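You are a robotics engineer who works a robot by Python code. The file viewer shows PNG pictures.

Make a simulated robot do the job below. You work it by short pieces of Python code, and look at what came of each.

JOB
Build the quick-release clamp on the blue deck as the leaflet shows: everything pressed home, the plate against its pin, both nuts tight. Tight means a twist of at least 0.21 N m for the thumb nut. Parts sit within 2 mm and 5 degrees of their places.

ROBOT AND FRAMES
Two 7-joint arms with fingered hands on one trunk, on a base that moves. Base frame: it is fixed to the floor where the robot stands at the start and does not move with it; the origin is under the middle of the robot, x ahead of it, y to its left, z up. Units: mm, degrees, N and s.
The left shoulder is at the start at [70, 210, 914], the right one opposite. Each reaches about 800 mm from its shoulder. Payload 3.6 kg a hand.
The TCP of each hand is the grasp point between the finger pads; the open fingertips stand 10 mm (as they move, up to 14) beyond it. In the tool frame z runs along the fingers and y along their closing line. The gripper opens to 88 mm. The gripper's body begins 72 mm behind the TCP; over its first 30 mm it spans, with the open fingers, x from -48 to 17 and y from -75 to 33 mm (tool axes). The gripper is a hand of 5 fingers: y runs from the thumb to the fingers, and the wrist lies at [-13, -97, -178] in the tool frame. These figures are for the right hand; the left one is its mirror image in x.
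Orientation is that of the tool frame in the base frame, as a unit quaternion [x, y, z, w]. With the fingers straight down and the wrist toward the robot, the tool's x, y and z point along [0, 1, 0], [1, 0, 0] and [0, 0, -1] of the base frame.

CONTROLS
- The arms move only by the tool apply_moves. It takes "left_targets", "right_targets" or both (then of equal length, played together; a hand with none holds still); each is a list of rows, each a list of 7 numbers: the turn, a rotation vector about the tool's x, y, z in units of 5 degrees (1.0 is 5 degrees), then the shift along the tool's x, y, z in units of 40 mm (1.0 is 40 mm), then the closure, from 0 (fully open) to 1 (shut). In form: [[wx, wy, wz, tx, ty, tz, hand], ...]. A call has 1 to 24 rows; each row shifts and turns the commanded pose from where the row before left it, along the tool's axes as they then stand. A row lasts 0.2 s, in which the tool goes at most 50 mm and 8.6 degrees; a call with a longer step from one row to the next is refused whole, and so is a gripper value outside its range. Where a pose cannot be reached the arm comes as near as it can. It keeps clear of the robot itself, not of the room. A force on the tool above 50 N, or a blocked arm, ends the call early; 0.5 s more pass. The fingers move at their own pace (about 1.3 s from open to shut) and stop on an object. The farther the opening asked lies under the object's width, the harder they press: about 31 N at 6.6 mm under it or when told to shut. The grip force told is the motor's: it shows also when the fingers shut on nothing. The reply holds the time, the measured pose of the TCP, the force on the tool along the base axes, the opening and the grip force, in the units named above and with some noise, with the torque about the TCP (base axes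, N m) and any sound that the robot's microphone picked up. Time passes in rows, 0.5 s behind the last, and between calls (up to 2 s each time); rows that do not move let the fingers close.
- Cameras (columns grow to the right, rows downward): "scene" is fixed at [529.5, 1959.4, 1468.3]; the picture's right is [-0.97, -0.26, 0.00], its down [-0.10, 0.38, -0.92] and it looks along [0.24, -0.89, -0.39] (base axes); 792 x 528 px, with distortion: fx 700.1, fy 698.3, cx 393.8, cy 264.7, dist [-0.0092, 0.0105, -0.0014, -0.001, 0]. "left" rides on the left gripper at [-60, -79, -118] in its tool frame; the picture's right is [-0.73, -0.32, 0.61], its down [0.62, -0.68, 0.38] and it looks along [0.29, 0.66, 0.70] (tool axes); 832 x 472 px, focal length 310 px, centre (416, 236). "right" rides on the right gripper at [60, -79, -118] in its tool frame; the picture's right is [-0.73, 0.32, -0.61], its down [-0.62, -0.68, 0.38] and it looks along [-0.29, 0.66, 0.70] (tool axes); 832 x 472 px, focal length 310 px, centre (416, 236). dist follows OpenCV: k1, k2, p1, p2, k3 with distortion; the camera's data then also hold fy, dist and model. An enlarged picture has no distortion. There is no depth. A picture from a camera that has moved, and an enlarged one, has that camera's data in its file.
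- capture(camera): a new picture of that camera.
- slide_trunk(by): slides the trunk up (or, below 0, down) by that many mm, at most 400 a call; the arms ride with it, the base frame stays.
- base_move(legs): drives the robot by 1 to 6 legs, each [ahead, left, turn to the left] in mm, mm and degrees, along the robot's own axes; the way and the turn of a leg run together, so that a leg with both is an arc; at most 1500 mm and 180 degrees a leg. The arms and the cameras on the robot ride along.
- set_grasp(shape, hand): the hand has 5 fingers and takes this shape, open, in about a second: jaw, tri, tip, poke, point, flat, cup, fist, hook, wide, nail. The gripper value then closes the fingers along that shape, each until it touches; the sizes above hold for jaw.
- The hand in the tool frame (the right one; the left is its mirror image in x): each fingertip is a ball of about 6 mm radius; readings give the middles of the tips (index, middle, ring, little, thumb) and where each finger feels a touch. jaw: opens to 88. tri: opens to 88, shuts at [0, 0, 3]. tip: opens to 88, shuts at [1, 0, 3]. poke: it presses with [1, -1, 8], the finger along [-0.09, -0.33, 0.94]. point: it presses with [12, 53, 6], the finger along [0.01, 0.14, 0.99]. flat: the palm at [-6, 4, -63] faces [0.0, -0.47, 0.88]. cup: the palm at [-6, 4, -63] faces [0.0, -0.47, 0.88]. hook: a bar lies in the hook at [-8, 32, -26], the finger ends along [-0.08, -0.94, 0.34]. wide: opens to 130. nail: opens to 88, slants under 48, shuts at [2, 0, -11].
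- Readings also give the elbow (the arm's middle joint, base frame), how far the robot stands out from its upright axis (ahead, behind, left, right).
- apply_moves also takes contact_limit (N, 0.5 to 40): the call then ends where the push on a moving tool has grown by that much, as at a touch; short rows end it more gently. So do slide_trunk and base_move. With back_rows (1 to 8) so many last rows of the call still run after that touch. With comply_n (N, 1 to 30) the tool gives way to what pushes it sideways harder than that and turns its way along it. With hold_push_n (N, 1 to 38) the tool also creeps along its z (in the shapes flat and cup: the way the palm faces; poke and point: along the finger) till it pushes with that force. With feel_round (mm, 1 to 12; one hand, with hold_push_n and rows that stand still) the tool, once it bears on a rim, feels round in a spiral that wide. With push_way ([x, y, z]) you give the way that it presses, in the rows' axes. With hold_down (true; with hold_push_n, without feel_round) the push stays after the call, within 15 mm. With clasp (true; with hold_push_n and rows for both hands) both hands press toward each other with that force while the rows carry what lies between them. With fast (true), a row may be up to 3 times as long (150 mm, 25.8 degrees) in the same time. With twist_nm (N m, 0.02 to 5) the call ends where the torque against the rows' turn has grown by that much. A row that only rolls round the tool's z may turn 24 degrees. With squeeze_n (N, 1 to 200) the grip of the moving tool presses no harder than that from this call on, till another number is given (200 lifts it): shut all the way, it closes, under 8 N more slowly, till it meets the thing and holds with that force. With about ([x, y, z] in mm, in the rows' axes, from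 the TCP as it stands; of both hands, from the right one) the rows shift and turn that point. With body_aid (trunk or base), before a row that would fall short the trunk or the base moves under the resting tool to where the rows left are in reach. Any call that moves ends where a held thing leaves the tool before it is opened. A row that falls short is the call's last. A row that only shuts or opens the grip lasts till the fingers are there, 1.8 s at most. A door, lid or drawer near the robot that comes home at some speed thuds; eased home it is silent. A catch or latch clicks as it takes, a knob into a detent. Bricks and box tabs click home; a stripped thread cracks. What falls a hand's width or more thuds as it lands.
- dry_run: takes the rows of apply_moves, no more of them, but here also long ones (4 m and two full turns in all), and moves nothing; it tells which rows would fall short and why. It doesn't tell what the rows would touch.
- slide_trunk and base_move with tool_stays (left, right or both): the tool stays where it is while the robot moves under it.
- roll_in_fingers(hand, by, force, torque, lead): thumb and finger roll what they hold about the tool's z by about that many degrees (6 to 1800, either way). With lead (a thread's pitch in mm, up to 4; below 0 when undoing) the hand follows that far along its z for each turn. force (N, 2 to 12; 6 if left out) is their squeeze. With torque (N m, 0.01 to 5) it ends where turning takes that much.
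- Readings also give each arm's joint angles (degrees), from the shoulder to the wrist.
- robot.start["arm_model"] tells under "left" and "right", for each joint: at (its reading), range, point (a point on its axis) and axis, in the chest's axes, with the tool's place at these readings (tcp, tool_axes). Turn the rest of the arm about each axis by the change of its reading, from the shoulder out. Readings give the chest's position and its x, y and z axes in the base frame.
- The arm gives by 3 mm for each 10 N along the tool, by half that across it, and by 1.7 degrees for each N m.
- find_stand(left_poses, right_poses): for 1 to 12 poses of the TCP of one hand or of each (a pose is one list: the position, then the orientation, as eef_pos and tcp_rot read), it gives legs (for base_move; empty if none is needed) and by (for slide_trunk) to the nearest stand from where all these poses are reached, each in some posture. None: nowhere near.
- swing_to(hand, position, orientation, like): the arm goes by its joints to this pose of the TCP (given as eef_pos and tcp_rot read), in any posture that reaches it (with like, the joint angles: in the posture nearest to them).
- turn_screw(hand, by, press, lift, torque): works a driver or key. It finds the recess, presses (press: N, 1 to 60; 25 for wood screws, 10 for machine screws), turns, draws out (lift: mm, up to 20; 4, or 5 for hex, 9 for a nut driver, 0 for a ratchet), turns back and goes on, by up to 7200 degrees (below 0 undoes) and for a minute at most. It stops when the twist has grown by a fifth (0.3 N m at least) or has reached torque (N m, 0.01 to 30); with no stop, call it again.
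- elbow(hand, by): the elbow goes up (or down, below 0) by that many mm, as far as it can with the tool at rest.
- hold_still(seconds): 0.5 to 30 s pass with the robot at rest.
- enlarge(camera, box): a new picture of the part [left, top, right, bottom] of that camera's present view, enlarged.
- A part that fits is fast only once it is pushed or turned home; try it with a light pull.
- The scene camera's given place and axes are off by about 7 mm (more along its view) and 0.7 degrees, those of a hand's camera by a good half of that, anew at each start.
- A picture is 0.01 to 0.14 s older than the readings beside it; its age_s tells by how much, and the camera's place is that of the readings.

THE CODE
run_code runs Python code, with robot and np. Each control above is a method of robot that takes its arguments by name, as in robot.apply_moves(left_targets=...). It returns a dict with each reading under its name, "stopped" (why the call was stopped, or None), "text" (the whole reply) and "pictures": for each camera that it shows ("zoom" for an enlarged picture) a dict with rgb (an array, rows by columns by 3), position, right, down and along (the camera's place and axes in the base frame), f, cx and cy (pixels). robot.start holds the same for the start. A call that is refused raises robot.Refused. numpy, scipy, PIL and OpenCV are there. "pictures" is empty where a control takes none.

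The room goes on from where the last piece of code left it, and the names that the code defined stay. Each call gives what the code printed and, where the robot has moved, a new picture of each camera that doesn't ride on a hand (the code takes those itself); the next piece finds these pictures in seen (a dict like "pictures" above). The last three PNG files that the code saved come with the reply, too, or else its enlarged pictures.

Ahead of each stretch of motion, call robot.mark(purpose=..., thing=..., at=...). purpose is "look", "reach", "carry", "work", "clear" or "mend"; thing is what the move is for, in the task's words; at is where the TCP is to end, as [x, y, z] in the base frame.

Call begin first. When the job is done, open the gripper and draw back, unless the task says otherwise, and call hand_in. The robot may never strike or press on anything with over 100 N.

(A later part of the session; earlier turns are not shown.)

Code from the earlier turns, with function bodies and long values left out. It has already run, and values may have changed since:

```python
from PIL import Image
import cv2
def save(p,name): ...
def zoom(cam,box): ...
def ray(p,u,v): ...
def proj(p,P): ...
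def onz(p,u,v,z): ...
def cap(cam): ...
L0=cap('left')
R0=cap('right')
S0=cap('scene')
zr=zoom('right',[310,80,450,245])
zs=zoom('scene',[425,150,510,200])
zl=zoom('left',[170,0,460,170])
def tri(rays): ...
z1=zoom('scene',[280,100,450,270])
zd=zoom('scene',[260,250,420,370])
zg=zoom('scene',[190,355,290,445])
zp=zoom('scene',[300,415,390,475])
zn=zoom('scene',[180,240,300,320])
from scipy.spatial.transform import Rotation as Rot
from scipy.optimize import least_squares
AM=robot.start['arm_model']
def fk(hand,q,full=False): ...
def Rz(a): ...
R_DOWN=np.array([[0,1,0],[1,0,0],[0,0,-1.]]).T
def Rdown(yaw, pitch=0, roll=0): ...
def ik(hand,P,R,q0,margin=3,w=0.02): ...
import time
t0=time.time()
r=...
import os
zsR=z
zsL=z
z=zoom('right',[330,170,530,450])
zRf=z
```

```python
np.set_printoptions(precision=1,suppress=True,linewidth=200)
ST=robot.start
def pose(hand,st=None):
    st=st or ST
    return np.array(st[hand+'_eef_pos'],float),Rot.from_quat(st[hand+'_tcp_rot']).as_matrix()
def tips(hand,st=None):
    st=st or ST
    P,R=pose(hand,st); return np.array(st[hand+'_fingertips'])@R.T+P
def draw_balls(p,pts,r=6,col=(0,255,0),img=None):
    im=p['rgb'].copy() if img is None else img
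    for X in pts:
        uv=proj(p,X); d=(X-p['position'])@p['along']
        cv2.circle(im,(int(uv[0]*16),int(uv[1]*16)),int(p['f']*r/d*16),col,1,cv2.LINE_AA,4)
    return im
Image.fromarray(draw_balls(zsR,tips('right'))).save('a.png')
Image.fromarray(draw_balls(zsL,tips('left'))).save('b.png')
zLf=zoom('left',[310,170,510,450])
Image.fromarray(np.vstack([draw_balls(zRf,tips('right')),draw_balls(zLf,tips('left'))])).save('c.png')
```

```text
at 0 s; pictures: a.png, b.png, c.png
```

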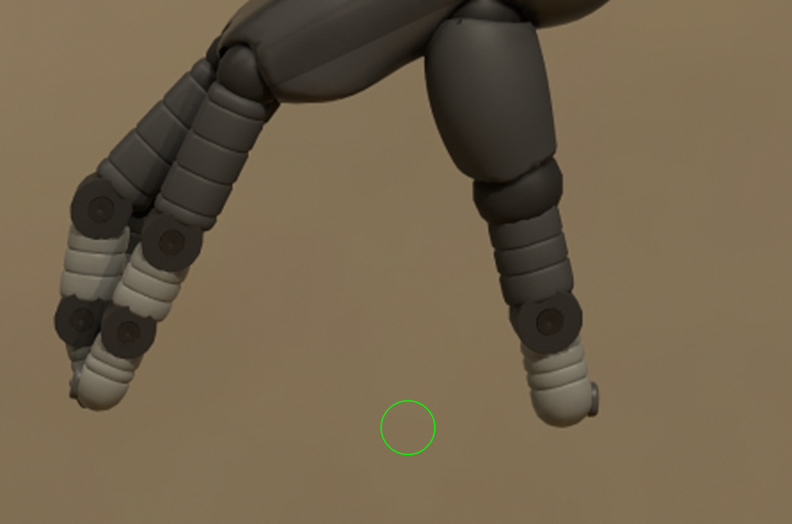

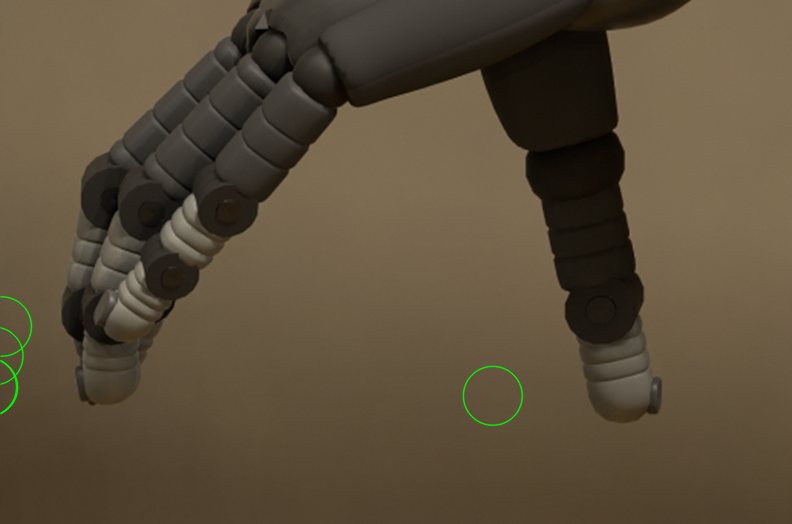

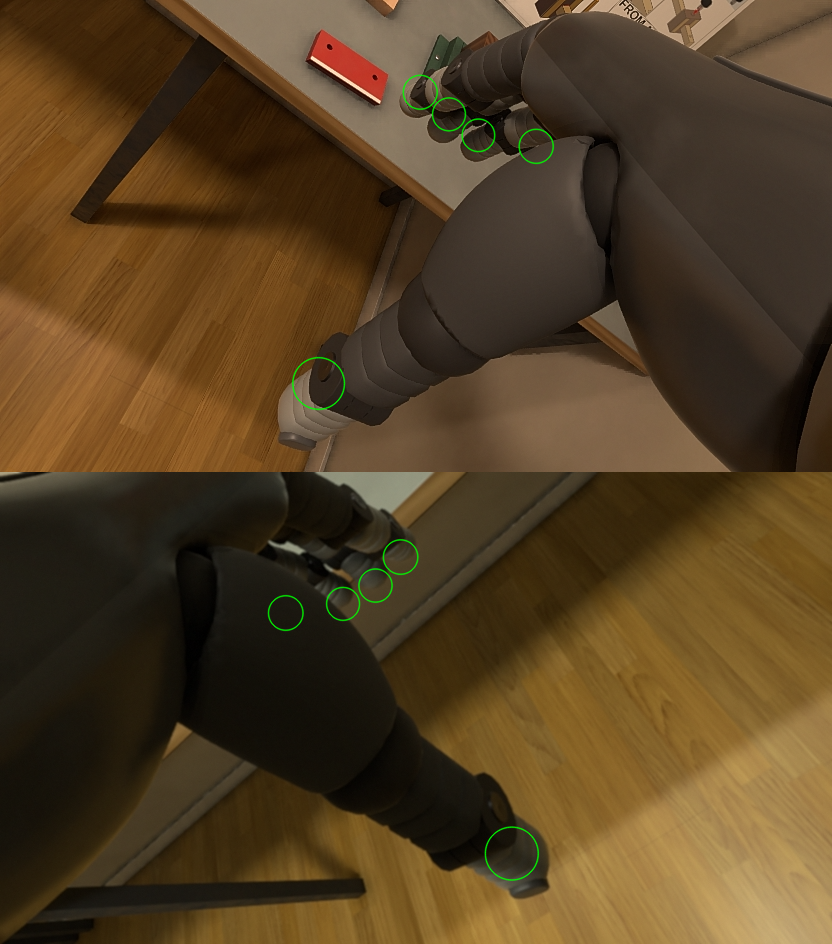

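```python
CE={'scene':np.zeros(6),'left':np.zeros(6),'right':np.zeros(6)}
_n=[0]
def zoom(cam,box):
    box=[int(round(b)) for b in box]
    p=dict(robot.enlarge(camera=cam,box=box)['pictures']['zoom']); p['cam']=cam; return p
def cap(cam):
    p=dict(robot.capture(camera=cam)['pictures'][cam]); p['cam']=cam; return p
for p in (zr,zRf,R0): p['cam']='right'
for p in (zl,zLf,L0): p['cam']='left'
for p in (zs,z1,zd,zg,zp,zn,zsR,zsL,S0): p['cam']='scene'
def campose(p,ce=None):
    e=(ce or CE)[p['cam']]
    R=np.array([p['right'],p['down'],p['along']],float).T
    return np.array(p['position'],float)+R@e[3:],R@Rot.from_rotvec(np.radians(e[:3])).as_matrix()
def ray(p,u,v,ce=None):
    o,R=campose(p,ce)
    d=R@np.array([(u-p['cx'])/p['f'],(v-p['cy'])/p.get('fy',p['f']),1]); return o,d/np.linalg.norm(d)
def proj(p,P,ce=None):
    o,R=campose(p,ce); X=(np.asarray(P,float)-o)@R
    return np.stack([p['cx']+p['f']*X[...,0]/X[...,2],p['cy']+p.get('fy',p['f'])*X[...,1]/X[...,2]],-1)
def onz(p,u,v,z):
    o,d=ray(p,u,v); return o+d*(z-o[2])/d[2]
OBS=[]  # (pic, name or xyz, u, v, sigma_mm)
PTS={}
PRI=[]  # (function(PTS)->residual array)
def meta(p): return {k:v for k,v in p.items() if k!='rgb'}
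def obs(p,name,u,v,s=0.5):
    OBS.append((meta(p),name,u,v,s))
def solve(verbose=True):
    names=sorted({o[1] for o in OBS if isinstance(o[1],str)})
    for n in names:
        if n not in PTS:
            rs=[ray(o[0],o[2],o[3]) for o in OBS if isinstance(o[1],str) and o[1]==n]
            PTS[n]=tri(rs)[0] if len(rs)>1 else rs[0][0]+rs[0][1]*(900-rs[0][0][2])/rs[0][1][2]
    cams=['scene','left','right']
    x0=np.r_[np.concatenate([CE[c] for c in cams]),np.concatenate([PTS[n] for n in names])]
    sig={'scene':np.array([.7,.7,.7,7,7,12]),'left':np.array([.45,.45,.45,4,4,6]),'right':np.array([.45,.45,.45,4,4,6])}
    A=[(o[0]['cam'],np.array(o[0]['position'],float),np.array([o[0]['right'],o[0]['down'],o[0]['along']],float).T,np.array([(o[2]-o[0]['cx'])/o[0]['f'],(o[3]-o[0]['cy'])/o[0].get('fy',o[0]['f'])])) for o in OBS]
    ci=np.array([cams.index(a[0]) for a in A]); O=np.array([a[1] for a in A]); RR=np.array([a[2] for a in A]); UV=np.array([a[3] for a in A]); SG=np.array([o[4] for o in OBS])
    pi=np.array([names.index(o[1]) if isinstance(o[1],str) else -1 for o in OBS]); FX=np.array([np.zeros(3) if isinstance(o[1],str) else o[1] for o in OBS])
    def res(x):
        E=x[:18].reshape(3,6); PP=x[18:].reshape(-1,3)
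        X=np.where(pi[:,None]>=0,PP[pi],FX)
        Xc=np.einsum('ni,nij->nj',X-O,RR)-E[ci,3:]
        Re=Rot.from_rotvec(np.radians(E[:,:3])).as_matrix()
        Xc=np.einsum('ni,nij->nj',Xc,Re[ci])
        return (Xc[:,:2]-UV*Xc[:,2:])
    def f(x):
        out=[(res(x)/SG[:,None]).ravel()]+[x[6*i:6*i+6]/sig[c] for i,c in enumerate(cams)]
        pt={n:x[18+3*i:21+3*i] for i,n in enumerate(names)}
        out+=[np.atleast_1d(g(pt)) for g in PRI]
        out.append((x[18:]-x0[18:])/300)
        return np.concatenate(out)
    s=least_squares(f,x0,loss='soft_l1',f_scale=2)
    for i,c in enumerate(cams): CE[c]=s.x[6*i:6*i+6]
    for i,n in enumerate(names): PTS[n]=s.x[18+3*i:21+3*i]
    cov=np.linalg.inv(s.jac.T@s.jac); sd=np.sqrt(np.diag(cov)); r=res(s.x)
    global SD; SD={n:sd[18+3*i:21+3*i] for i,n in enumerate(names)}
    if verbose:
        for i,c in enumerate(cams): print(c,np.round(CE[c],2).tolist(),'sd',np.round(sd[6*i:6*i+6],2).tolist())
        for i,n in enumerate(names):
            if verbose is True or n in verbose: print(n,PTS[n],'sd',SD[n],'res',[round(float(np.linalg.norm(r[k])),1) for k in np.where(pi==i)[0]])
        print('fixed res',[round(float(np.linalg.norm(r[k])),1) for k in np.where(pi<0)[0]])
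tr=tips('right');tl=tips('left')
obs(zsR,tr[4],561,396,1);obs(zsR,tr[0],101,384,1);obs(zsL,tl[4],620,389,1);obs(zsL,tl[3],128,314,1)
zRi=zoom('right',[410,200,490,265]); zRt=zoom('right',[335,380,415,445]); zLi=zoom('left',[345,185,425,255]); zLt=zoom('left',[425,365,505,435])
Image.fromarray(np.vstack([zRi['rgb'],zRt['rgb']])).save('a.png')
Image.fromarray(np.clip(np.vstack([zLi['rgb'],zLt['rgb']])*1.6,0,255).astype(np.uint8)).save('b.png')
```

```text
at 0 s; pictures: a.png, b.png
```

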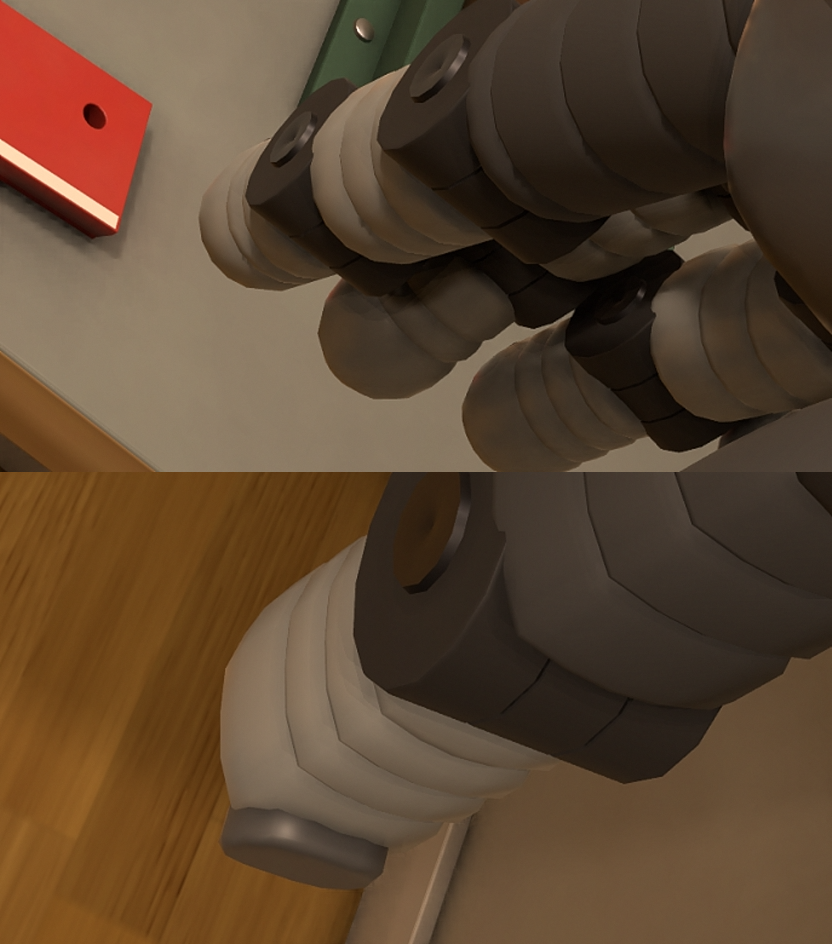

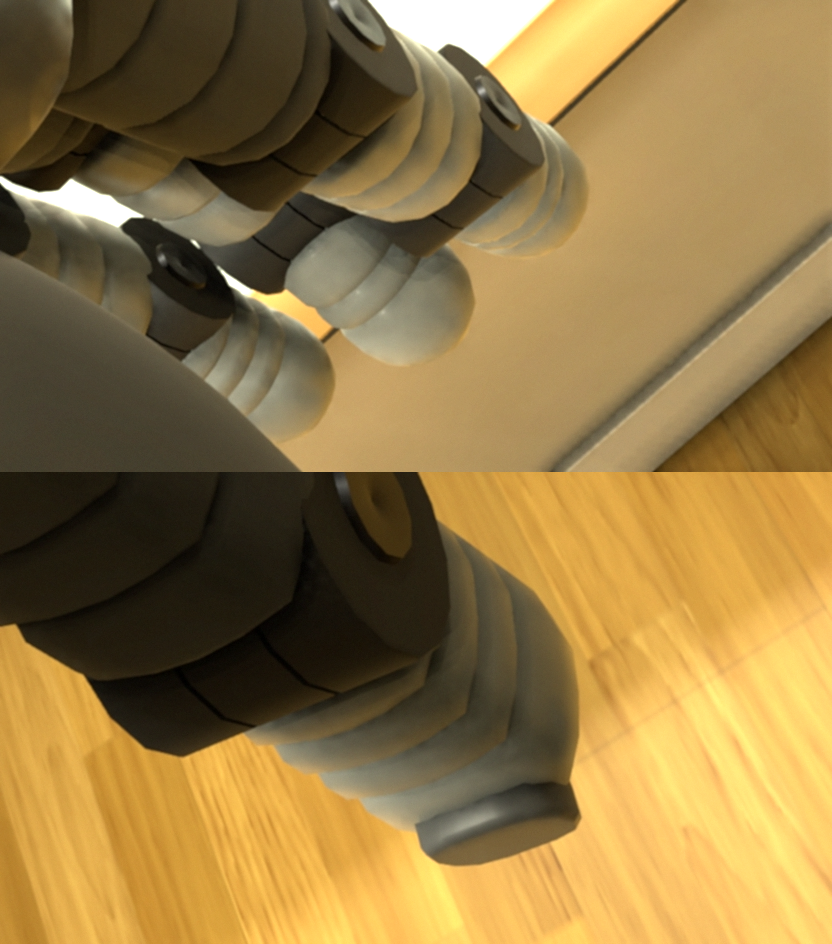

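```python
nomR=np.array([[5.1,48.9,1.7],[-9.3,49.9,3.0],[-22.8,49.9,0],[-35.9,48.1,-16.1],[0,-49.8,1.0]]); nomL=nomR*[-1,1,1]
P,R=pose('right'); tr=nomR@R.T+P
P,R=pose('left'); tl=nomL@R.T+P
OBS.clear()
obs(zsR,tr[4],561,396,1);obs(zsR,tr[0],101,384,1);obs(zsL,tl[4],620,389,1);obs(zsL,tl[3],128,314,1)
obs(zRi,tr[0],266,222,.7);obs(zRi,tr[1],385,332,.7);obs(zRi,tr[2],528,411,.7);obs(zRt,tr[4],335,250,1)
obs(zLi,tl[0],522,188,.7);obs(zLi,tl[1],408,298,.7);obs(zLi,tl[2],268,376,.7);obs(zLt,tl[4],465,228,1)
for n,a,b in [('level',(292,65.5),(148,316)),('jawh1',(412.5,337),(553,225)),('jawh2',(489.5,388.5),(551.5,178)),('woodhole',(506.5,250),(226,167)),('woodhole2',(467.5,215),(209,194))]:
    obs(zr,n,*a,.8);obs(zs,n,*b,.8)
obs(zl,'lf_br',779,213,1.5);obs(z1,'lf_br',632,352,1.5);obs(zl,'lf_tl',41,201,1.5);obs(z1,'lf_tl',169,125,1.5)
obs(zl,'lf_level',585,255,1.);obs(z1,'lf_level',541,331,1.);obs(zl,'lf_hole1',138,242,1.);obs(z1,'lf_hole1',241,191,1.)
solve()
```

```text
scene [-0.36, -0.71, -0.28, -0.86, -7.08, 6.45] sd [0.13, 0.14, 0.21, 4.62, 3.6, 8.8]
left [-0.36, 0.11, 0.33, -0.35, 3.11, 9.8] sd [0.33, 0.3, 0.32, 0.96, 1.11, 1.71]
right [0.16, 0.08, 0.09, 1.75, -3.48, 4.16] sd [0.35, 0.33, 0.28, 1.09, 1.22, 1.66]
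jawh1 [ 836.2 -203.5  864.4] sd [2.  2.9 2.1] res [0.1, 0.1]
jawh2 [ 845.9 -262.1  864.6] sd [2.1 3.1 2.2] res [0.1, 0.1]
level [943.2 -44.5 869.2] sd [2.4 3.3 2.3] res [0.0, 0.0]
lf_br [885.9 212.6 855.7] sd [2.9 3.3 2.5] res [1.2, 1.3]
lf_hole1 [1109.9  538.  1065.9] sd [3.8 4.  2.8] res [0.1, 0.2]
lf_level [941.8 313.2 901.1] sd [2.8 3.  2.2] res [0.2, 0.3]
lf_tl [1149.7  568.1 1117.8] sd [4.3 4.4 3.1] res [0.3, 0.4]
woodhole [ 953.7 -223.3  870.8] sd [2.5 3.5 2.4] res [0.1, 0.1]
woodhole2 [ 952.4 -187.5  870.8] sd [2.5 3.4 2.4] res [0.1, 0.1]
fixed res [0.3, 0.3, 0.8, 0.3, 0.2, 0.3, 0.5, 0.2, 0.2, 0.3, 0.6, 0.5]
at 0 s; pictures: none, as the robot has not moved
```

```python
T=850
def remap(T):
  for n,p,u,v,h in [('deck base plate ctr',zd,435,420,3),('fence NL bottom',zd,114,453,0),('fence NR bottom',zd,186,460,0),('fence h1',zd,160,413,14),('fence h2',zd,195,360,14),
 ('washer1',zd,327,156,15),('washer2',zd,363,114,15),('dowel1',zg,304,346,15),('dowel2',zg,384,245,15),('pin',zg,457,153,15),
 ('holder NL',zg,200,442,0),('holder NR',zg,332,463,0),('holder FR',zg,559,162,0),
 ('plate NL',zp,255,398,0),('plate NR',zp,523,385,0),('nut far',zn,137,278,14),('nut near',z1,642,490,14),('level',zs,148,316,20),
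 ('edge1',S0,371,527,0),('edge2',S0,519,132,0),('jaw b1',zs,508,269,0),('jaw b2',zs,625,272,0)]:
    print(n,onz(p,u,v,T+h))
  for h in (55,60,65):
    print(h,[(n,onz(zd,u,v,T+h)[:2].round(1).tolist()) for n,u,v in [('NL',228,354),('NR',543,394),('FR',638,222),('FL',352,190),('big',374,344),('pinh',415,299),('dh1',330,285),('dh2',366,236),('stud1',526,320),('stud2',567,251)]])
remap(T)
for u,v in [(399,308),(512,385),(497,436),(372,360)]:
    print(onz(zr,u,v,864.5))
print('edge R',onz(R0,75,0,T),onz(R0,440,285,T))
print('edge L',onz(L0,595,0,T),onz(L0,400,190,T))
for n,u,v in [('leg near',470,415),('leg far',492,328)]:
    print(n,onz(S0,u,v,0))
print('R leg',onz(R0,232,300,0), onz(R0,414,290,0))
print('L leg',onz(L0,677,208,0), onz(L0,571,137,0), onz(L0,378,417,0))
print('wall', onz(S0,640,338,0),onz(S0,760,352,0), onz(S0,100,345,T), onz(S0,290,195,T))
zj=zoom('right',[360,180,420,240]); save(zj,'a.png')
zjs=zoom('scene',[470,155,505,185]); save(zjs,'b.png')
zd2=zoom('scene',[295,280,400,365]); save(zd2,'c.png')
```

```text
deck base plate ctr [896.6 941.3 853. ]
fence NL bottom [1012.9  995.3  850. ]
fence NR bottom [983.2 992.7 850. ]
fence h1 [997.4 983.4 864. ]
fence h2 [1001.2  939.4  864. ]
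washer1 [1018.6  741.3  865. ]
washer2 [1018.9  691.6  865. ]
dowel1 [1000.7 1198.1  865. ]
dowel2 [1002.  1152.1  865. ]
pin [1003.3 1106.9  865. ]
holder NL [1017.8 1222.9  850. ]
holder NR [ 982.  1221.7  850. ]
holder FR [ 985.6 1082.6  850. ]
plate NL [ 824.1 1236.9  850. ]
plate NR [ 784.7 1222.7  850. ]
nut far [1271.8  793.2  864. ]
nut near [809.7 534.7 864. ]
level [942.6 -41.4 870. ]
edge1 [ 732.8 1337.2  850. ]
edge2 [ 798.7 -859.5  850. ]
jaw b1 [ 849.6 -195.3  850. ]
jaw b2 [ 810.6 -202.3  850. ]
55 [('NL', [959.2, 999.7]), ('NR', [833.3, 996.9]), ('FR', [837.7, 847.2]), ('FL', [964.0, 850.3]), ('big', [907.8, 977.1]), ('pinh', [904.9, 937.6]), ('dh1', [941.8, 935.4]), ('dh2', [943.0, 890.1]), ('stud1', [857.0, 942.6]), ('stud2', [858.6, 880.9])]
60 [('NL', [955.5, 1008.1]), ('NR', [830.6, 1005.3]), ('FR', [835.0, 856.9]), ('FL', [960.2, 860.0]), ('big', [904.5, 985.7]), ('pinh', [901.6, 946.5]), ('dh1', [938.2, 944.3]), ('dh2', [939.4, 899.5]), ('stud1', [854.1, 951.5]), ('stud2', [855.8, 890.3])]
65 [('NL', [951.7, 1016.5]), ('NR', [828.0, 1013.7]), ('FR', [832.3, 866.7]), ('FL', [956.4, 869.7]), ('big', [901.2, 994.3]), ('pinh', [898.3, 955.5]), ('dh1', [934.6, 953.3]), ('dh2', [935.8, 908.8]), ('stud1', [851.2, 960.4]), ('stud2', [852.9, 899.8])]
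[ 847.3 -186.8  864.5]
[ 862.1 -274.6  864.5]
[ 819.1 -281.1  864.5]
[ 800.8 -191.4  864.5]
edge R [767.7 234.  850. ] [ 783.8 -387.9  850. ]
edge L [771.8  32.9 850. ] [763.  374.6 850. ]
leg near [ 828.4 -107.1    0. ]
leg far [ 846.7 -769.3    0. ]
R leg [ 817.  -120.7    0. ] [1333.8 -778.8    0. ]
L leg [ 820.5 -101.2    0. ] [1308.6  -87.2    0. ] [ 791.1 1268.6    0. ]
wall [ 226.1 -849.8    0. ] [-243.9 -859.3    0. ] [1324.5 1050.2  850. ] [1349.5  151.9  850. ]
at 0 s; pictures: a.png, b.png, c.png
```

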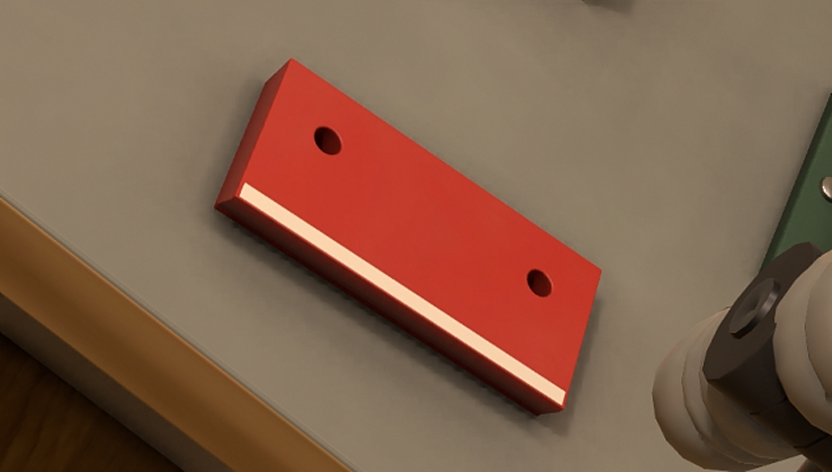

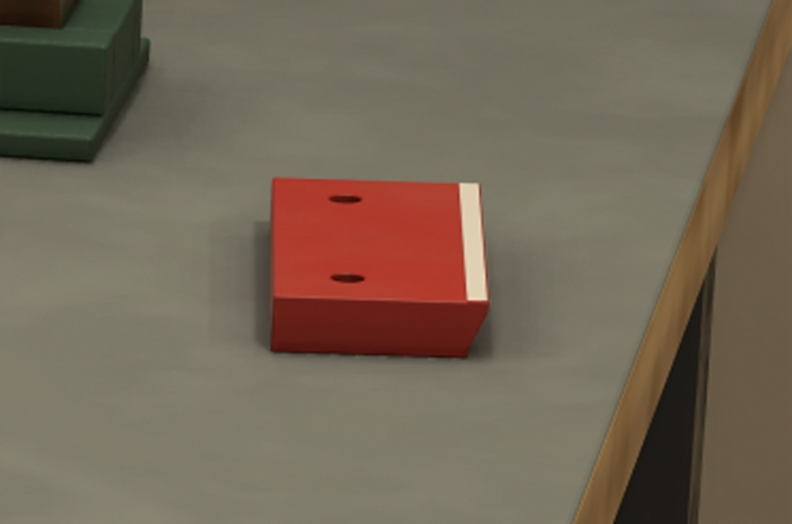

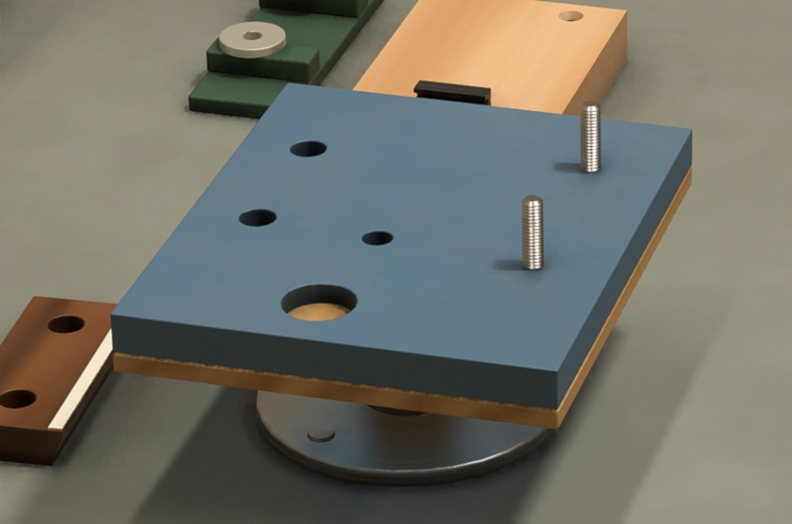

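```python
from scipy.spatial.transform import Slerp
GRIP={'left':0.0,'right':0.0}
def upd(r):
    global ST
    if 'right_eef_pos' in r or 'left_eef_pos' in r:
        s=dict(ST); s.update({k:v for k,v in r.items()}); ST=s
    return r
def yawof(R): return np.degrees(np.arctan2(R[1,1],R[0,1]))
def show(r,hands=('left','right')):
    print('t',r.get('time_s'),'stopped:',r.get('stopped'))
    for h in hands:
        if h+'_eef_pos' not in r: continue
        P,R=pose(h,r)
        print(' ',h,P,'yaw %.2f'%yawof(R),'z',np.round(R[:,2],3).tolist(),'F',r[h+'_force'],'T',r[h+'_torque'],'gap',r[h+'_finger_gap'],'gf',r[h+'_grasp_force'],'q',np.round(r[h+'_joint angles']).astype(int).tolist())
    std=('stopped','text','time_s','pictures','trunk travel left (down, up)','robot x, y, heading','stands out','chest position','chest axes')
    for k,v in r.items():
        if k in std: continue
        if any(k==h+'_'+s for h in ('left','right') for s in ('eef_pos','tcp_rot','force','torque','finger_gap','grasp_force','shape','fingertips','joint angles','elbow')): continue
        print('   ',k,':',v)
def dense(way,blend=40,n=60):
    # way: list of (P,R,g). returns dense list with rounded corners
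    Ps=np.array([w[0] for w in way],float); G=np.array([w[2] for w in way],float)
    sl=Slerp(np.arange(len(way)),Rot.from_matrix([w[1] for w in way]))
    s=np.linspace(0,len(way)-1,n*(len(way)-1)+1)
    P=np.stack([np.interp(s,np.arange(len(way)),Ps[:,k]) for k in range(3)],1)
    for i in range(1,len(way)-1):
        a=np.linalg.norm(Ps[i]-Ps[i-1]); b=np.linalg.norm(Ps[i+1]-Ps[i])
        if min(a,b)<1e-6: continue
        bl=blend[i-1] if hasattr(blend,'__len__') else blend
        d=min(bl,a*.5,b*.5)
        if d<=0: continue
        fa,fb=d/a,d/b; A=Ps[i]+(Ps[i-1]-Ps[i])*fa; B=Ps[i]+(Ps[i+1]-Ps[i])*fb
        m=(s>=i-fa)&(s<=i+fb)
        t=np.where(s[m]<i,.5*(s[m]-(i-fa))/fa,.5+.5*(s[m]-i)/fb)[:,None]
        P[m]=(1-t)**2*A+2*t*(1-t)*Ps[i]+t**2*B
    return s,P,sl,np.interp(s,np.arange(len(way)),G)
def plan(way,v=42,w=7.5,blend=40,nmin=1,N=None):
    s,P,sl,G=dense(way,blend); Rr=sl(s)
    dp=np.linalg.norm(np.diff(P,axis=0),axis=1); da=np.degrees((Rr[:-1].inv()*Rr[1:]).magnitude())
    c=np.r_[0,np.cumsum(np.maximum(np.maximum(dp/v,da/w),1e-7))]
    tot=c[-1]
    if N is None: N=max(nmin,int(np.ceil(tot+1.3)) if tot>0.6 else 1)
    wt=np.ones(N)
    if N>=5: wt[0]=.55; wt[-1]=.35; wt[-2]=.8
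    elif N>=2: wt[0]=.75; wt[-1]=.55
    u=np.cumsum(wt)/wt.sum()*tot
    ss=np.interp(u,c,s); ss[-1]=s[-1]
    return [(np.array([np.interp(x,s,P[:,k]) for k in range(3)]),sl(x).as_matrix(),float(np.interp(x,s,G))) for x in ss]
def torows(P0,R0,poses):
    rows=[]
    for P,R,g in poses:
        rows.append([*(np.degrees(Rot.from_matrix(R0.T@R).as_rotvec())/5).tolist(),*((R0.T@(P-P0))/40).tolist(),float(np.clip(g,0,1))]); P0,R0=P,R
    return rows
def mkrows(hand,way,start=None,**k):
    P0,R0=start or pose(hand); ww=[(P0,R0,GRIP[hand])]
    for w in way:
        ww.append((np.array(w[0],float) if w[0] is not None else ww[-1][0],w[1] if len(w)>1 and w[1] is not None else ww[-1][1],w[2] if len(w)>2 and w[2] is not None else ww[-1][2]))
    return torows(P0,R0,plan(ww,**k))
def dry(hand,way,**k):
    rows=mkrows(hand,way,**k)
    if len(rows)>24: rows=mkrows(hand,way,**{**k,'N':24})
    r=robot.dry_run(**{hand+'_targets':rows}); return r
r=dry('right',[((480,-80,914-250),Rdown(-55)),((480,-80,914-340),Rdown(-55))]); print(r)
r=dry('right',[((450,-50,914-250),Rdown(-81)),((450,-50,914-340),Rdown(-81))]); print(r['text'])
r=dry('right',[((480,-80,914-200),Rdown(-55)),((480,-80,914-290),Rdown(-55))]); print(r['text'])
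```

```text
{'stopped': None, 'text': 'every row is in reach\nright fingertips at the last pose, as now bent (base frame): [[511.0, -117.0, 572.0], [501.0, -126.0, 571.0], [489.0, -134.0, 574.0], [477.0, -140.0, 590.0], [451.0, -39.0, 573.0]]', 'every row is in reach': '', 'right fingertips at the last pose, as now bent (base frame)': [[511.0, -117.0, 572.0], [501.0, -126.0, 571.0], [489.0, -134.0, 574.0], [477.0, -140.0, 590.0], [451.0, -39.0, 573.0]], 'pictures': {}}
every row is in reach
right fingertips at the last pose, as now bent (base frame): [[462.0, -97.0, 573.0], [448.0, -101.0, 572.0], [434.0, -103.0, 575.0], [421.0, -103.0, 591.0], [441.0, 0.0, 574.0]]
every row is in reach
right fingertips at the last pose, as now bent (base frame): [[511.0, -117.0, 623.0], [500.0, -126.0, 622.0], [489.0, -134.0, 625.0], [477.0, -140.0, 641.0], [450.0, -39.0, 624.0]]
at 0 s; pictures: scene
```

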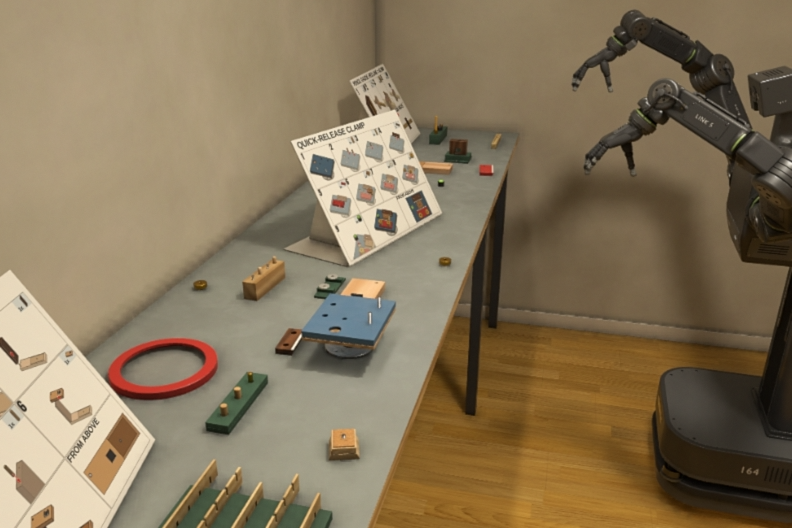

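```python
def leg_to(x,y,h):
    x0,y0,h0=ST['robot x, y, heading']; th=np.radians(h-h0)
    d=(Rz(-h0)@np.array([x-x0,y-y0,0]))[:2]
    if abs(th)>1e-4:
        V=np.array([[np.sin(th),-(1-np.cos(th))],[1-np.cos(th),np.sin(th)]])/th; d=np.linalg.solve(V,d)
    return [float(d[0]),float(d[1]),float(h-h0)]
JAW=np.array([834.5,-234,860.])
robot.mark(purpose='reach',thing='red jaw',at=JAW.tolist())
r=upd(robot.slide_trunk(by=280)); show(r)
r=upd(robot.base_move(legs=[leg_to(420,40,-25)])); show(r); print(r['text'])
R1=cap('right');L1=cap('left'); save(R1,'a.png'); save(L1,'b.png')
```

```text
t 4.0 stopped: None
  left [ 471.6  317.2 1310.7] yaw -0.08 z [0.0, 0.0, -1.0] F [0.6, 0.1, -0.4] T [-0.01, 0.01, -0.01] gap 87.8 gf 0.1 q [162, 58, -128, 97, 107, -81, 32]
  right [ 533.1 -195.5 1413.6] yaw 0.00 z [-0.003, 0.0, -1.0] F [0.1, 1.0, 0.2] T [0.0, -0.04, -0.03] gap 87.9 gf 0.1 q [157, 24, -131, 63, 127, -81, 26]
t 7.0 stopped: None
  left [ 976.5  125.4 1312.6] yaw -25.32 z [-0.001, -0.003, -1.0] F [-0.2, -0.4, -0.2] T [-0.01, 0.0, 0.02] gap 87.8 gf 0.1 q [163, 58, -128, 97, 107, -81, 32]
  right [ 813.6 -364.1 1415.5] yaw -25.32 z [-0.001, 0.002, -1.0] F [0.5, -0.9, 0.4] T [0.01, 0.01, 0.0] gap 87.9 gf 0.1 q [157, 24, -131, 63, 127, -81, 26]
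time_s: 7.0
left_eef_pos: [976.5, 125.4, 1312.6]
left_tcp_rot: [0.845, 0.535, -0.001, 0.001]
left_force: [-0.2, -0.4, -0.2]
left_torque: [-0.01, 0.0, 0.02]
left_finger_gap: 87.8
left_grasp_force: 0.1
left_shape: jaw
left_fingertips: [[-5.3, 48.9, 0.8], [9.6, 49.4, 3.5], [22.9, 49.7, -0.1], [35.7, 48.1, -16.2], [-0.5, -50.0, 1.0]]
left_joint angles: [162.6, 57.6, -128.1, 96.8, 107.4, -81.2, 31.7]
left_elbow: [744.0, 392.0, 1361.7]
right_eef_pos: [813.6, -364.1, 1415.5]
right_tcp_rot: [0.845, 0.535, 0.0, -0.001]
right_force: [0.5, -0.9, 0.4]
right_torque: [0.01, 0.01, 0.0]
right_finger_gap: 87.9
right_grasp_force: 0.1
right_shape: jaw
right_fingertips: [[5.1, 48.7, 2.1], [-9.2, 50.4, 2.4], [-22.6, 50.0, 0.0], [-36.0, 48.1, -16.1], [-0.4, -49.4, 0.9]]
right_joint angles: [157.3, 23.8, -131.0, 62.6, 127.4, -81.2, 25.7]
right_elbow: [461.1, -330.9, 1452.3]
trunk travel left (down, up): [-728.0, 212.0]
robot x, y, heading: [417.4, 44.6, -25.3]
stands out: [594.0, 267.0, 533.0, 391.0]
chest position: [418.6, 39.8, 1191.8]
chest axes: [[0.9041, -0.4273, -0.0005], [0.4273, 0.9041, -0.0005], [0.0007, 0.0002, 1.0]]
at 7 s; pictures: scene, a.png, b.png
```

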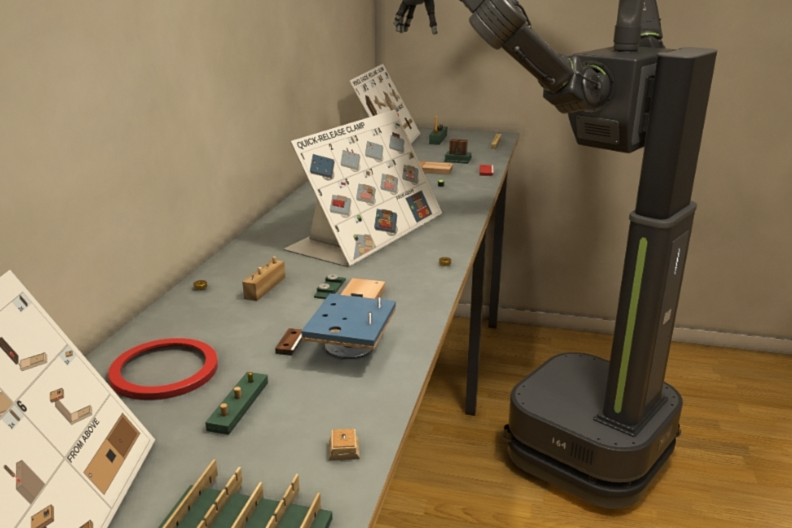

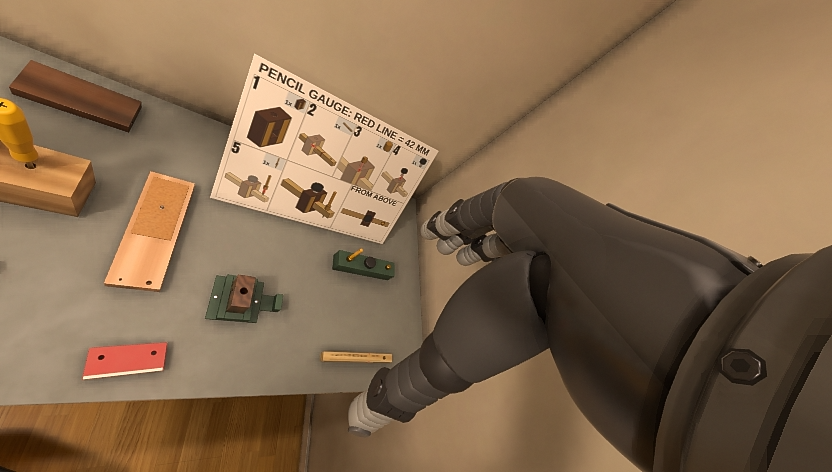

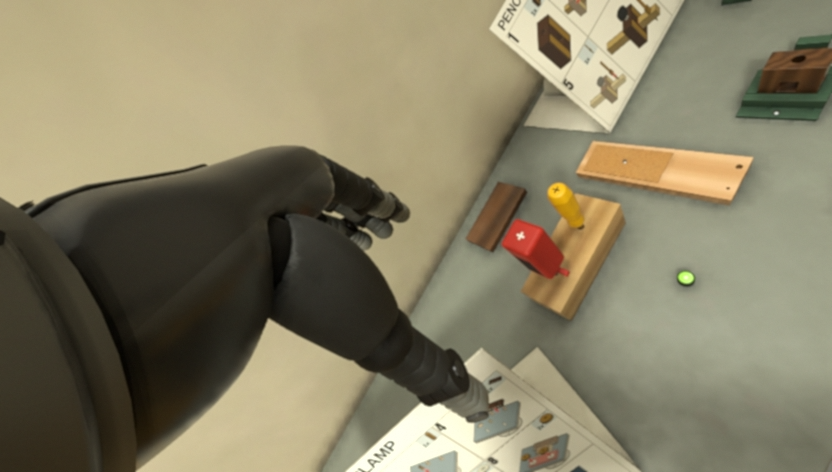

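```python
zr1=zoom('right',[60,255,200,390]); zl1=zoom('left',[660,140,790,295]); zr1b=zoom('right',[120,160,280,320]); zl1b=zoom('left',[590,90,800,190])
Image.fromarray(np.vstack([zr1['rgb'],zr1b['rgb']])).save('a.png')
Image.fromarray(np.vstack([zl1['rgb'],zl1b['rgb']])).save('b.png')
```

```text
at 7 s; pictures: a.png, b.png
```

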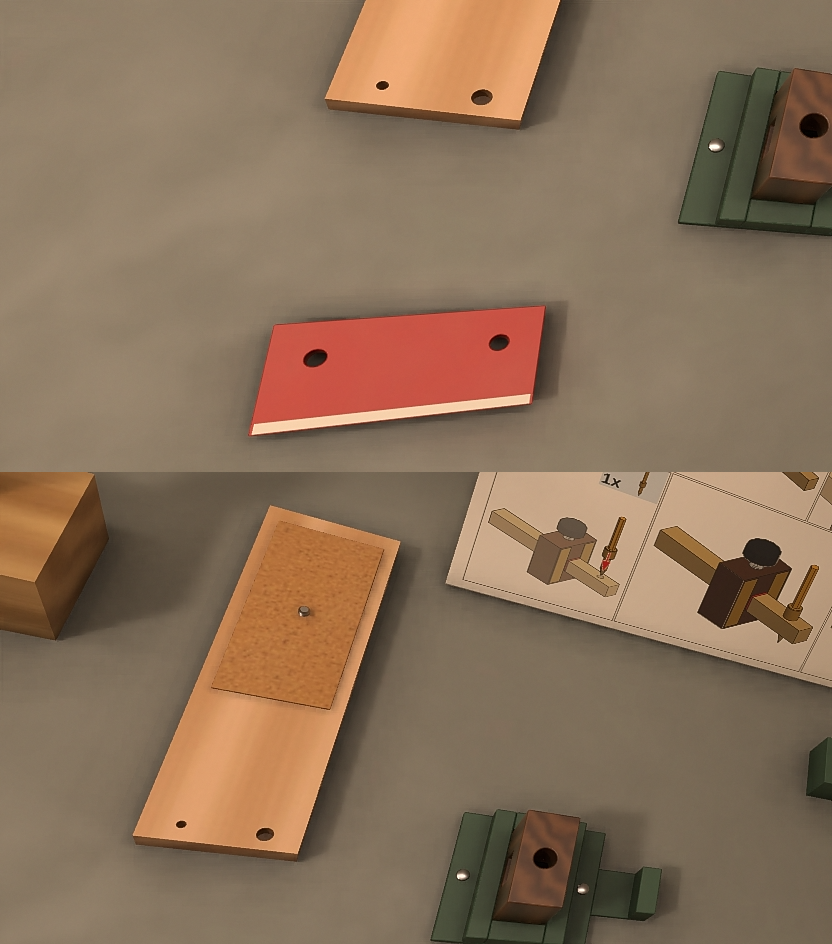

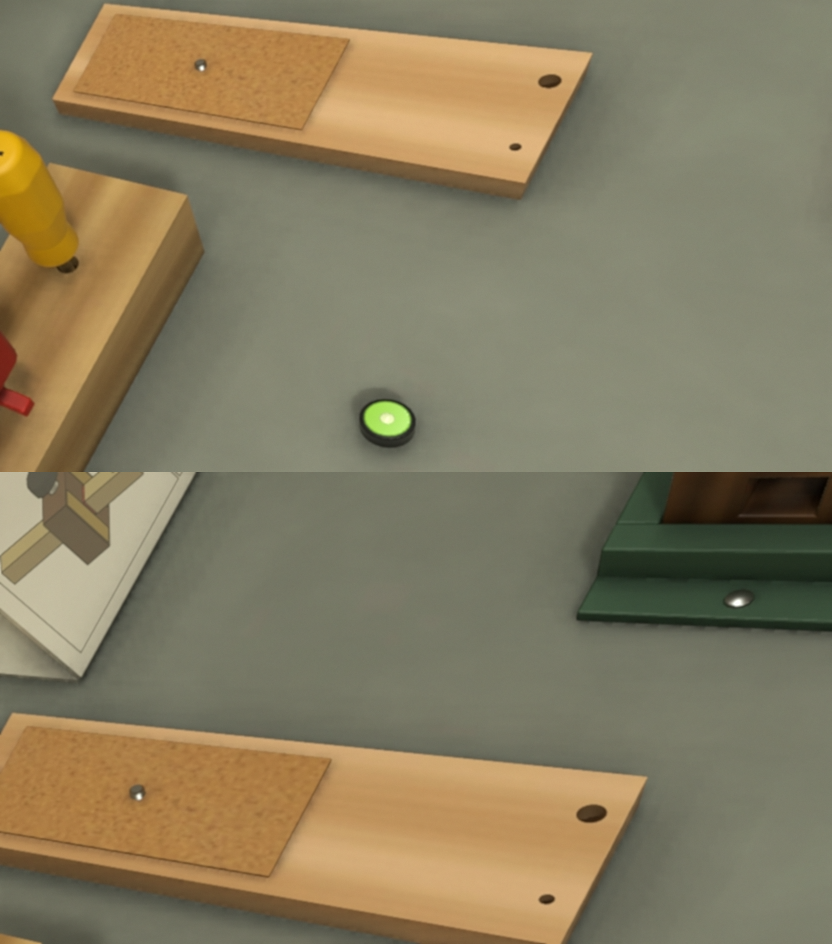

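```python
obs(zr1,'jawh1',315,358,.6);obs(zr1,'jawh2',499,342.5,.6);obs(zr1,'woodhole',482,97,.6);obs(zr1,'woodhole2',382.5,85.5,.6)
obs(zl1,'woodhole',549.5,81,.6);obs(zl1,'woodhole2',515,147,.6);obs(zl1,'level',387,418.5,.6)
obs(zl1,'woodc1',105,4,.8);obs(zl1,'woodc2',53,99,.8)
obs(zr1b,'woodc1',400,541-472,.8);obs(zr1b,'woodc2',270,506-472,.8)
obs(zr,'woodc1',596,124,.8);obs(zr,'woodc2',537,65,.8)
for n,a,b,c in [('jc1',(290.5,59),(274,298),(274.5,324.5)),('jc2',(601.5,270.5),(273,178),(545,306)),('jc3',(563,410),(480,183.5),(531,404)),('jc4',(237,197),(489,301),(249.5,435))]:
    obs(zj,n,*a,.6);obs(zjs,n,*b,.8);obs(zr1,n,*c,.7)
solve()
print(onz(zjs,272,351,850),onz(zjs,468,356,850),onz(zj,215,207,850))
```

```text
scene [-0.45, -0.64, -0.38, -3.95, -8.23, 1.61] sd [0.1, 0.11, 0.16, 3.69, 3.33, 6.65]
left [-0.29, 0.45, 0.13, -1.22, 3.17, 8.37] sd [0.24, 0.19, 0.13, 0.73, 0.88, 1.35]
right [-0.04, 0.02, 0.18, 1.91, -4.26, 3.2] sd [0.14, 0.15, 0.1, 0.65, 0.65, 1.23]
jawh1 [ 836.4 -204.2  862.6] sd [1.5 1.3 1.1] res [0.2, 0.1, 0.1]
jawh2 [ 846.2 -263.3  862.6] sd [1.5 1.2 1.2] res [0.3, 0.0, 0.2]
jc1 [ 848.7 -187.3  862. ] sd [1.5 1.3 1.1] res [0.1, 0.0, 0.1]
jc2 [ 863.1 -275.5  862.4] sd [1.5 1.3 1.2] res [0.1, 0.1, 0.0]
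jc3 [ 820.8 -282.6  862.4] sd [1.4 1.2 1.1] res [0.2, 0.2, 0.1]
jc4 [ 806.4 -194.7  862.6] sd [1.5 1.2 1.1] res [0.0, 0.1, 0.1]
level [944.  -44.8 867.4] sd [1.7 1.4 1.2] res [0.2, 0.2, 0.1]
lf_br [887.3 210.5 854.2] sd [2.4 2.1 1.9] res [2.0, 2.3]
lf_hole1 [1112.1  538.4 1064.2] sd [2.7 2.3 2.2] res [0.2, 0.2]
lf_level [943.4 311.9 899.5] sd [2.2 1.7 1.5] res [0.3, 0.3]
lf_tl [1152.   568.8 1116.1] sd [3.1 2.6 2.6] res [0.7, 1.0]
woodc1 [1164.8 -233.   869.9] sd [1.9 1.9 1.9] res [0.3, 0.6, 0.3]
woodc2 [1162.  -163.7  869.9] sd [1.8 1.9 1.9] res [0.1, 0.3, 0.5]
woodhole [ 954.4 -224.2  868.6] sd [1.6 1.5 1.2] res [0.0, 0.1, 0.1, 0.1]
woodhole2 [ 953.1 -188.2  868.6] sd [1.6 1.5 1.2] res [0.1, 0.2, 0.3, 0.2]
fixed res [0.3, 0.4, 0.7, 0.1, 0.2, 0.2, 0.6, 0.6, 0.3, 0.2, 0.6, 1.0]
[ 849. -190.  850.] [ 810.2 -197.3  850. ] [ 811.2 -193.9  850. ]
at 7 s; pictures: none, as the robot has not moved
```

```python
def go(hand,way,extra=None,check=True,hold=0,quiet=False,**k):
    pk={x:k.pop(x) for x in ('v','w','blend','nmin','N','start') if x in k}
    rows=mkrows(hand,way,**pk)
    rows+= [[0,0,0,0,0,0,rows[-1][6]]]*hold
    if check:
        d=robot.dry_run(**{hand+'_targets':rows if len(rows)<=24 else mkrows(hand,way,**{**pk,'N':24})})
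        if not d['text'].startswith('every row is in reach'):
            print('DRY:',d['text']); raise RuntimeError('not in reach')
    for i in range(0,len(rows),24):
        r=upd(robot.apply_moves(**{hand+'_targets':rows[i:i+24]},**k))
        GRIP[hand]=rows[i:i+24][-1][6]
        if r['stopped']: break
    if not quiet: show(r,(hand,))
    return r
JG=np.array([839.7,-234.2,860.5]); RJ=Rdown(-80.7)
robot.mark(purpose='reach',thing='red jaw',at=JG.tolist())
r=upd(robot.set_grasp(shape='wide',hand='right')); show(r,('right',)); print(r['right_fingertips'])
r=go('right',[(JG+[0,0,160],RJ,0.1),(JG+[0,0,55],RJ,0.1)],blend=80); print(r['right_fingertips'])
R2=cap('right'); save(R2,'a.png')
z=zoom('scene',[455,125,525,185]); 
Image.fromarray(draw_balls(z,tips('right'))).save('b.png'); zs2=z
```

```text
t 7.9 stopped: None
  right [ 816.2 -365.3 1413.6] yaw -25.32 z [-0.004, 0.002, -1.0] F [0.2, 0.2, 0.1] T [0.02, 0.01, 0.0] gap 128.3 gf 0.1 q [157, 24, -131, 62, 127, -81, 26]
[[4.6, 70.6, -11.1], [-8.3, 70.7, -10.7], [-22.6, 69.2, -10.2], [-37.9, 62.0, -28.0], [-1.1, -69.8, -12.6]]
t 12.1 stopped: None
  right [ 838.7 -233.3  917.9] yaw -80.82 z [-0.002, -0.004, -1.0] F [0.4, 0.7, 0.3] T [-0.02, 0.01, -0.03] gap 119.8 gf 0.1 q [115, 0, -138, 100, 89, -72, 148]
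    right joints allow a turn about the tool's z of : [50.0, -100.0]
[[5.2, 64.5, -7.4], [-8.5, 65.4, -6.2], [-23.4, 64.4, -9.4], [-37.3, 60.5, -25.3], [0.2, -63.6, -7.6]]
at 12 s; pictures: scene, a.png, b.png
```

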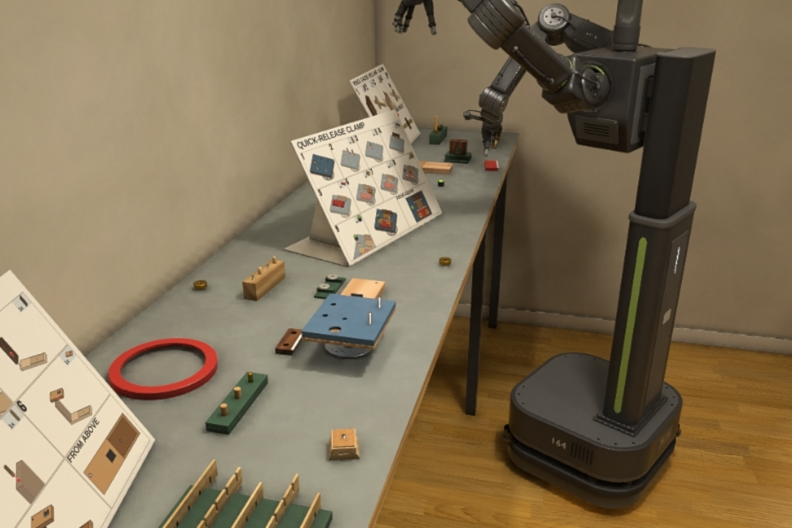

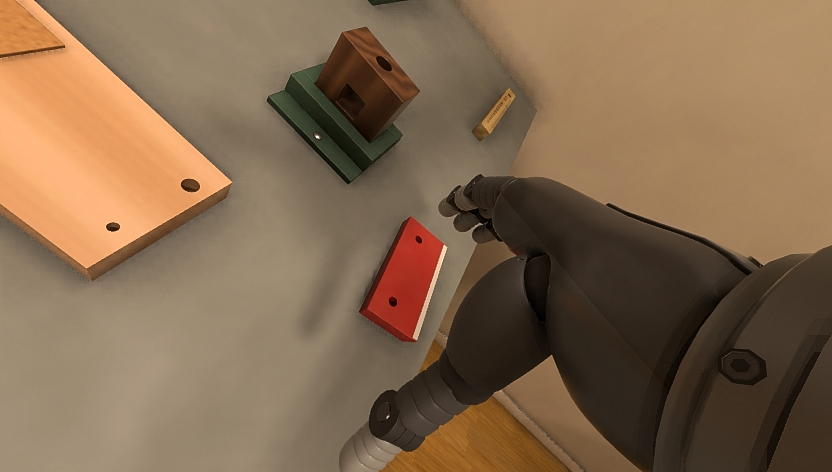

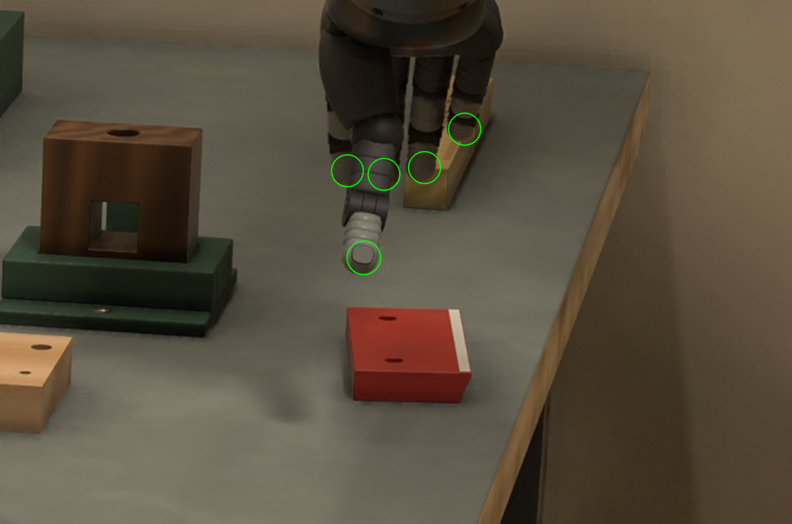

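```python
print(r['text'])
zr2=zoom('right',[330,200,480,355]); zr2b=zoom('right',[60,150,260,290])
im=zr2['rgb'].copy()
for n in ('jawh1','jawh2','jc1','jc2','jc3','jc4'):
    u=proj(zr2,PTS[n]); cv2.circle(im,(int(u[0]),int(u[1])),3,(0,255,0),1)
im2=zr2b['rgb'].copy()
for n in ('woodhole','woodhole2'):
    u=proj(zr2b,PTS[n]); cv2.circle(im2,(int(u[0]),int(u[1])),3,(0,255,0),1)
Image.fromarray(np.vstack([im,im2])).save('a.png')
zjs2=zoom('scene',[470,150,510,185]); im=zjs2['rgb'].copy()
for n in ('jawh1','jawh2','jc1','jc2','jc3','jc4'):
    u=proj(zjs2,PTS[n]); cv2.circle(im,(int(u[0]),int(u[1])),3,(0,255,0),1)
Image.fromarray(im).save('b.png')
S2=cap('scene'); d=np.abs(S2['rgb'].astype(int)-S0['rgb']).max(2); Image.fromarray(np.clip(d*4,0,255).astype(np.uint8)).resize((1188,792)).save('c.png')
```

```text
time_s: 12.1
left_eef_pos: [979.7, 125.8, 1310.4]
left_tcp_rot: [0.845, 0.535, -0.001, 0.0]
left_force: [0.3, 0.2, -0.8]
left_torque: [0.01, -0.02, 0.0]
left_finger_gap: 87.8
left_grasp_force: 0.0
left_shape: jaw
left_fingertips: [[-5.3, 48.9, 0.8], [9.6, 49.4, 3.5], [22.9, 49.7, -0.1], [35.7, 48.1, -16.2], [-0.5, -50.0, 1.0]]
left_joint angles: [162.6, 57.5, -128.1, 96.9, 107.4, -81.2, 31.8]
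left_elbow: [744.0, 392.0, 1361.7]
right_eef_pos: [838.7, -233.3, 917.9]
right_tcp_rot: [0.997, 0.08, -0.001, 0.002]
right_force: [0.4, 0.7, 0.3]
right_torque: [-0.02, 0.01, -0.03]
right_finger_gap: 119.8
right_grasp_force: 0.1
right_shape: wide
right_fingertips: [[5.2, 64.5, -7.4], [-8.5, 65.4, -6.2], [-23.4, 64.4, -9.4], [-37.3, 60.5, -25.3], [0.2, -63.6, -7.6]]
right_joint angles: [115.1, -0.3, -138.3, 99.6, 88.6, -71.5, 148.2]
right_elbow: [661.2, -283.3, 1302.7]
right joints allow a turn about the tool's z of: [50.0, -100.0]
trunk travel left (down, up): [-728.0, 212.0]
robot x, y, heading: [417.4, 44.6, -25.3]
stands out: [548.0, 267.0, 534.0, 274.0]
chest position: [421.2, 38.9, 1191.5]
chest axes: [[0.9041, -0.4273, -0.0026], [0.4273, 0.9041, -0.0013], [0.0029, 0.0001, 1.0]]
at 12 s; pictures: a.png, b.png, c.png
```

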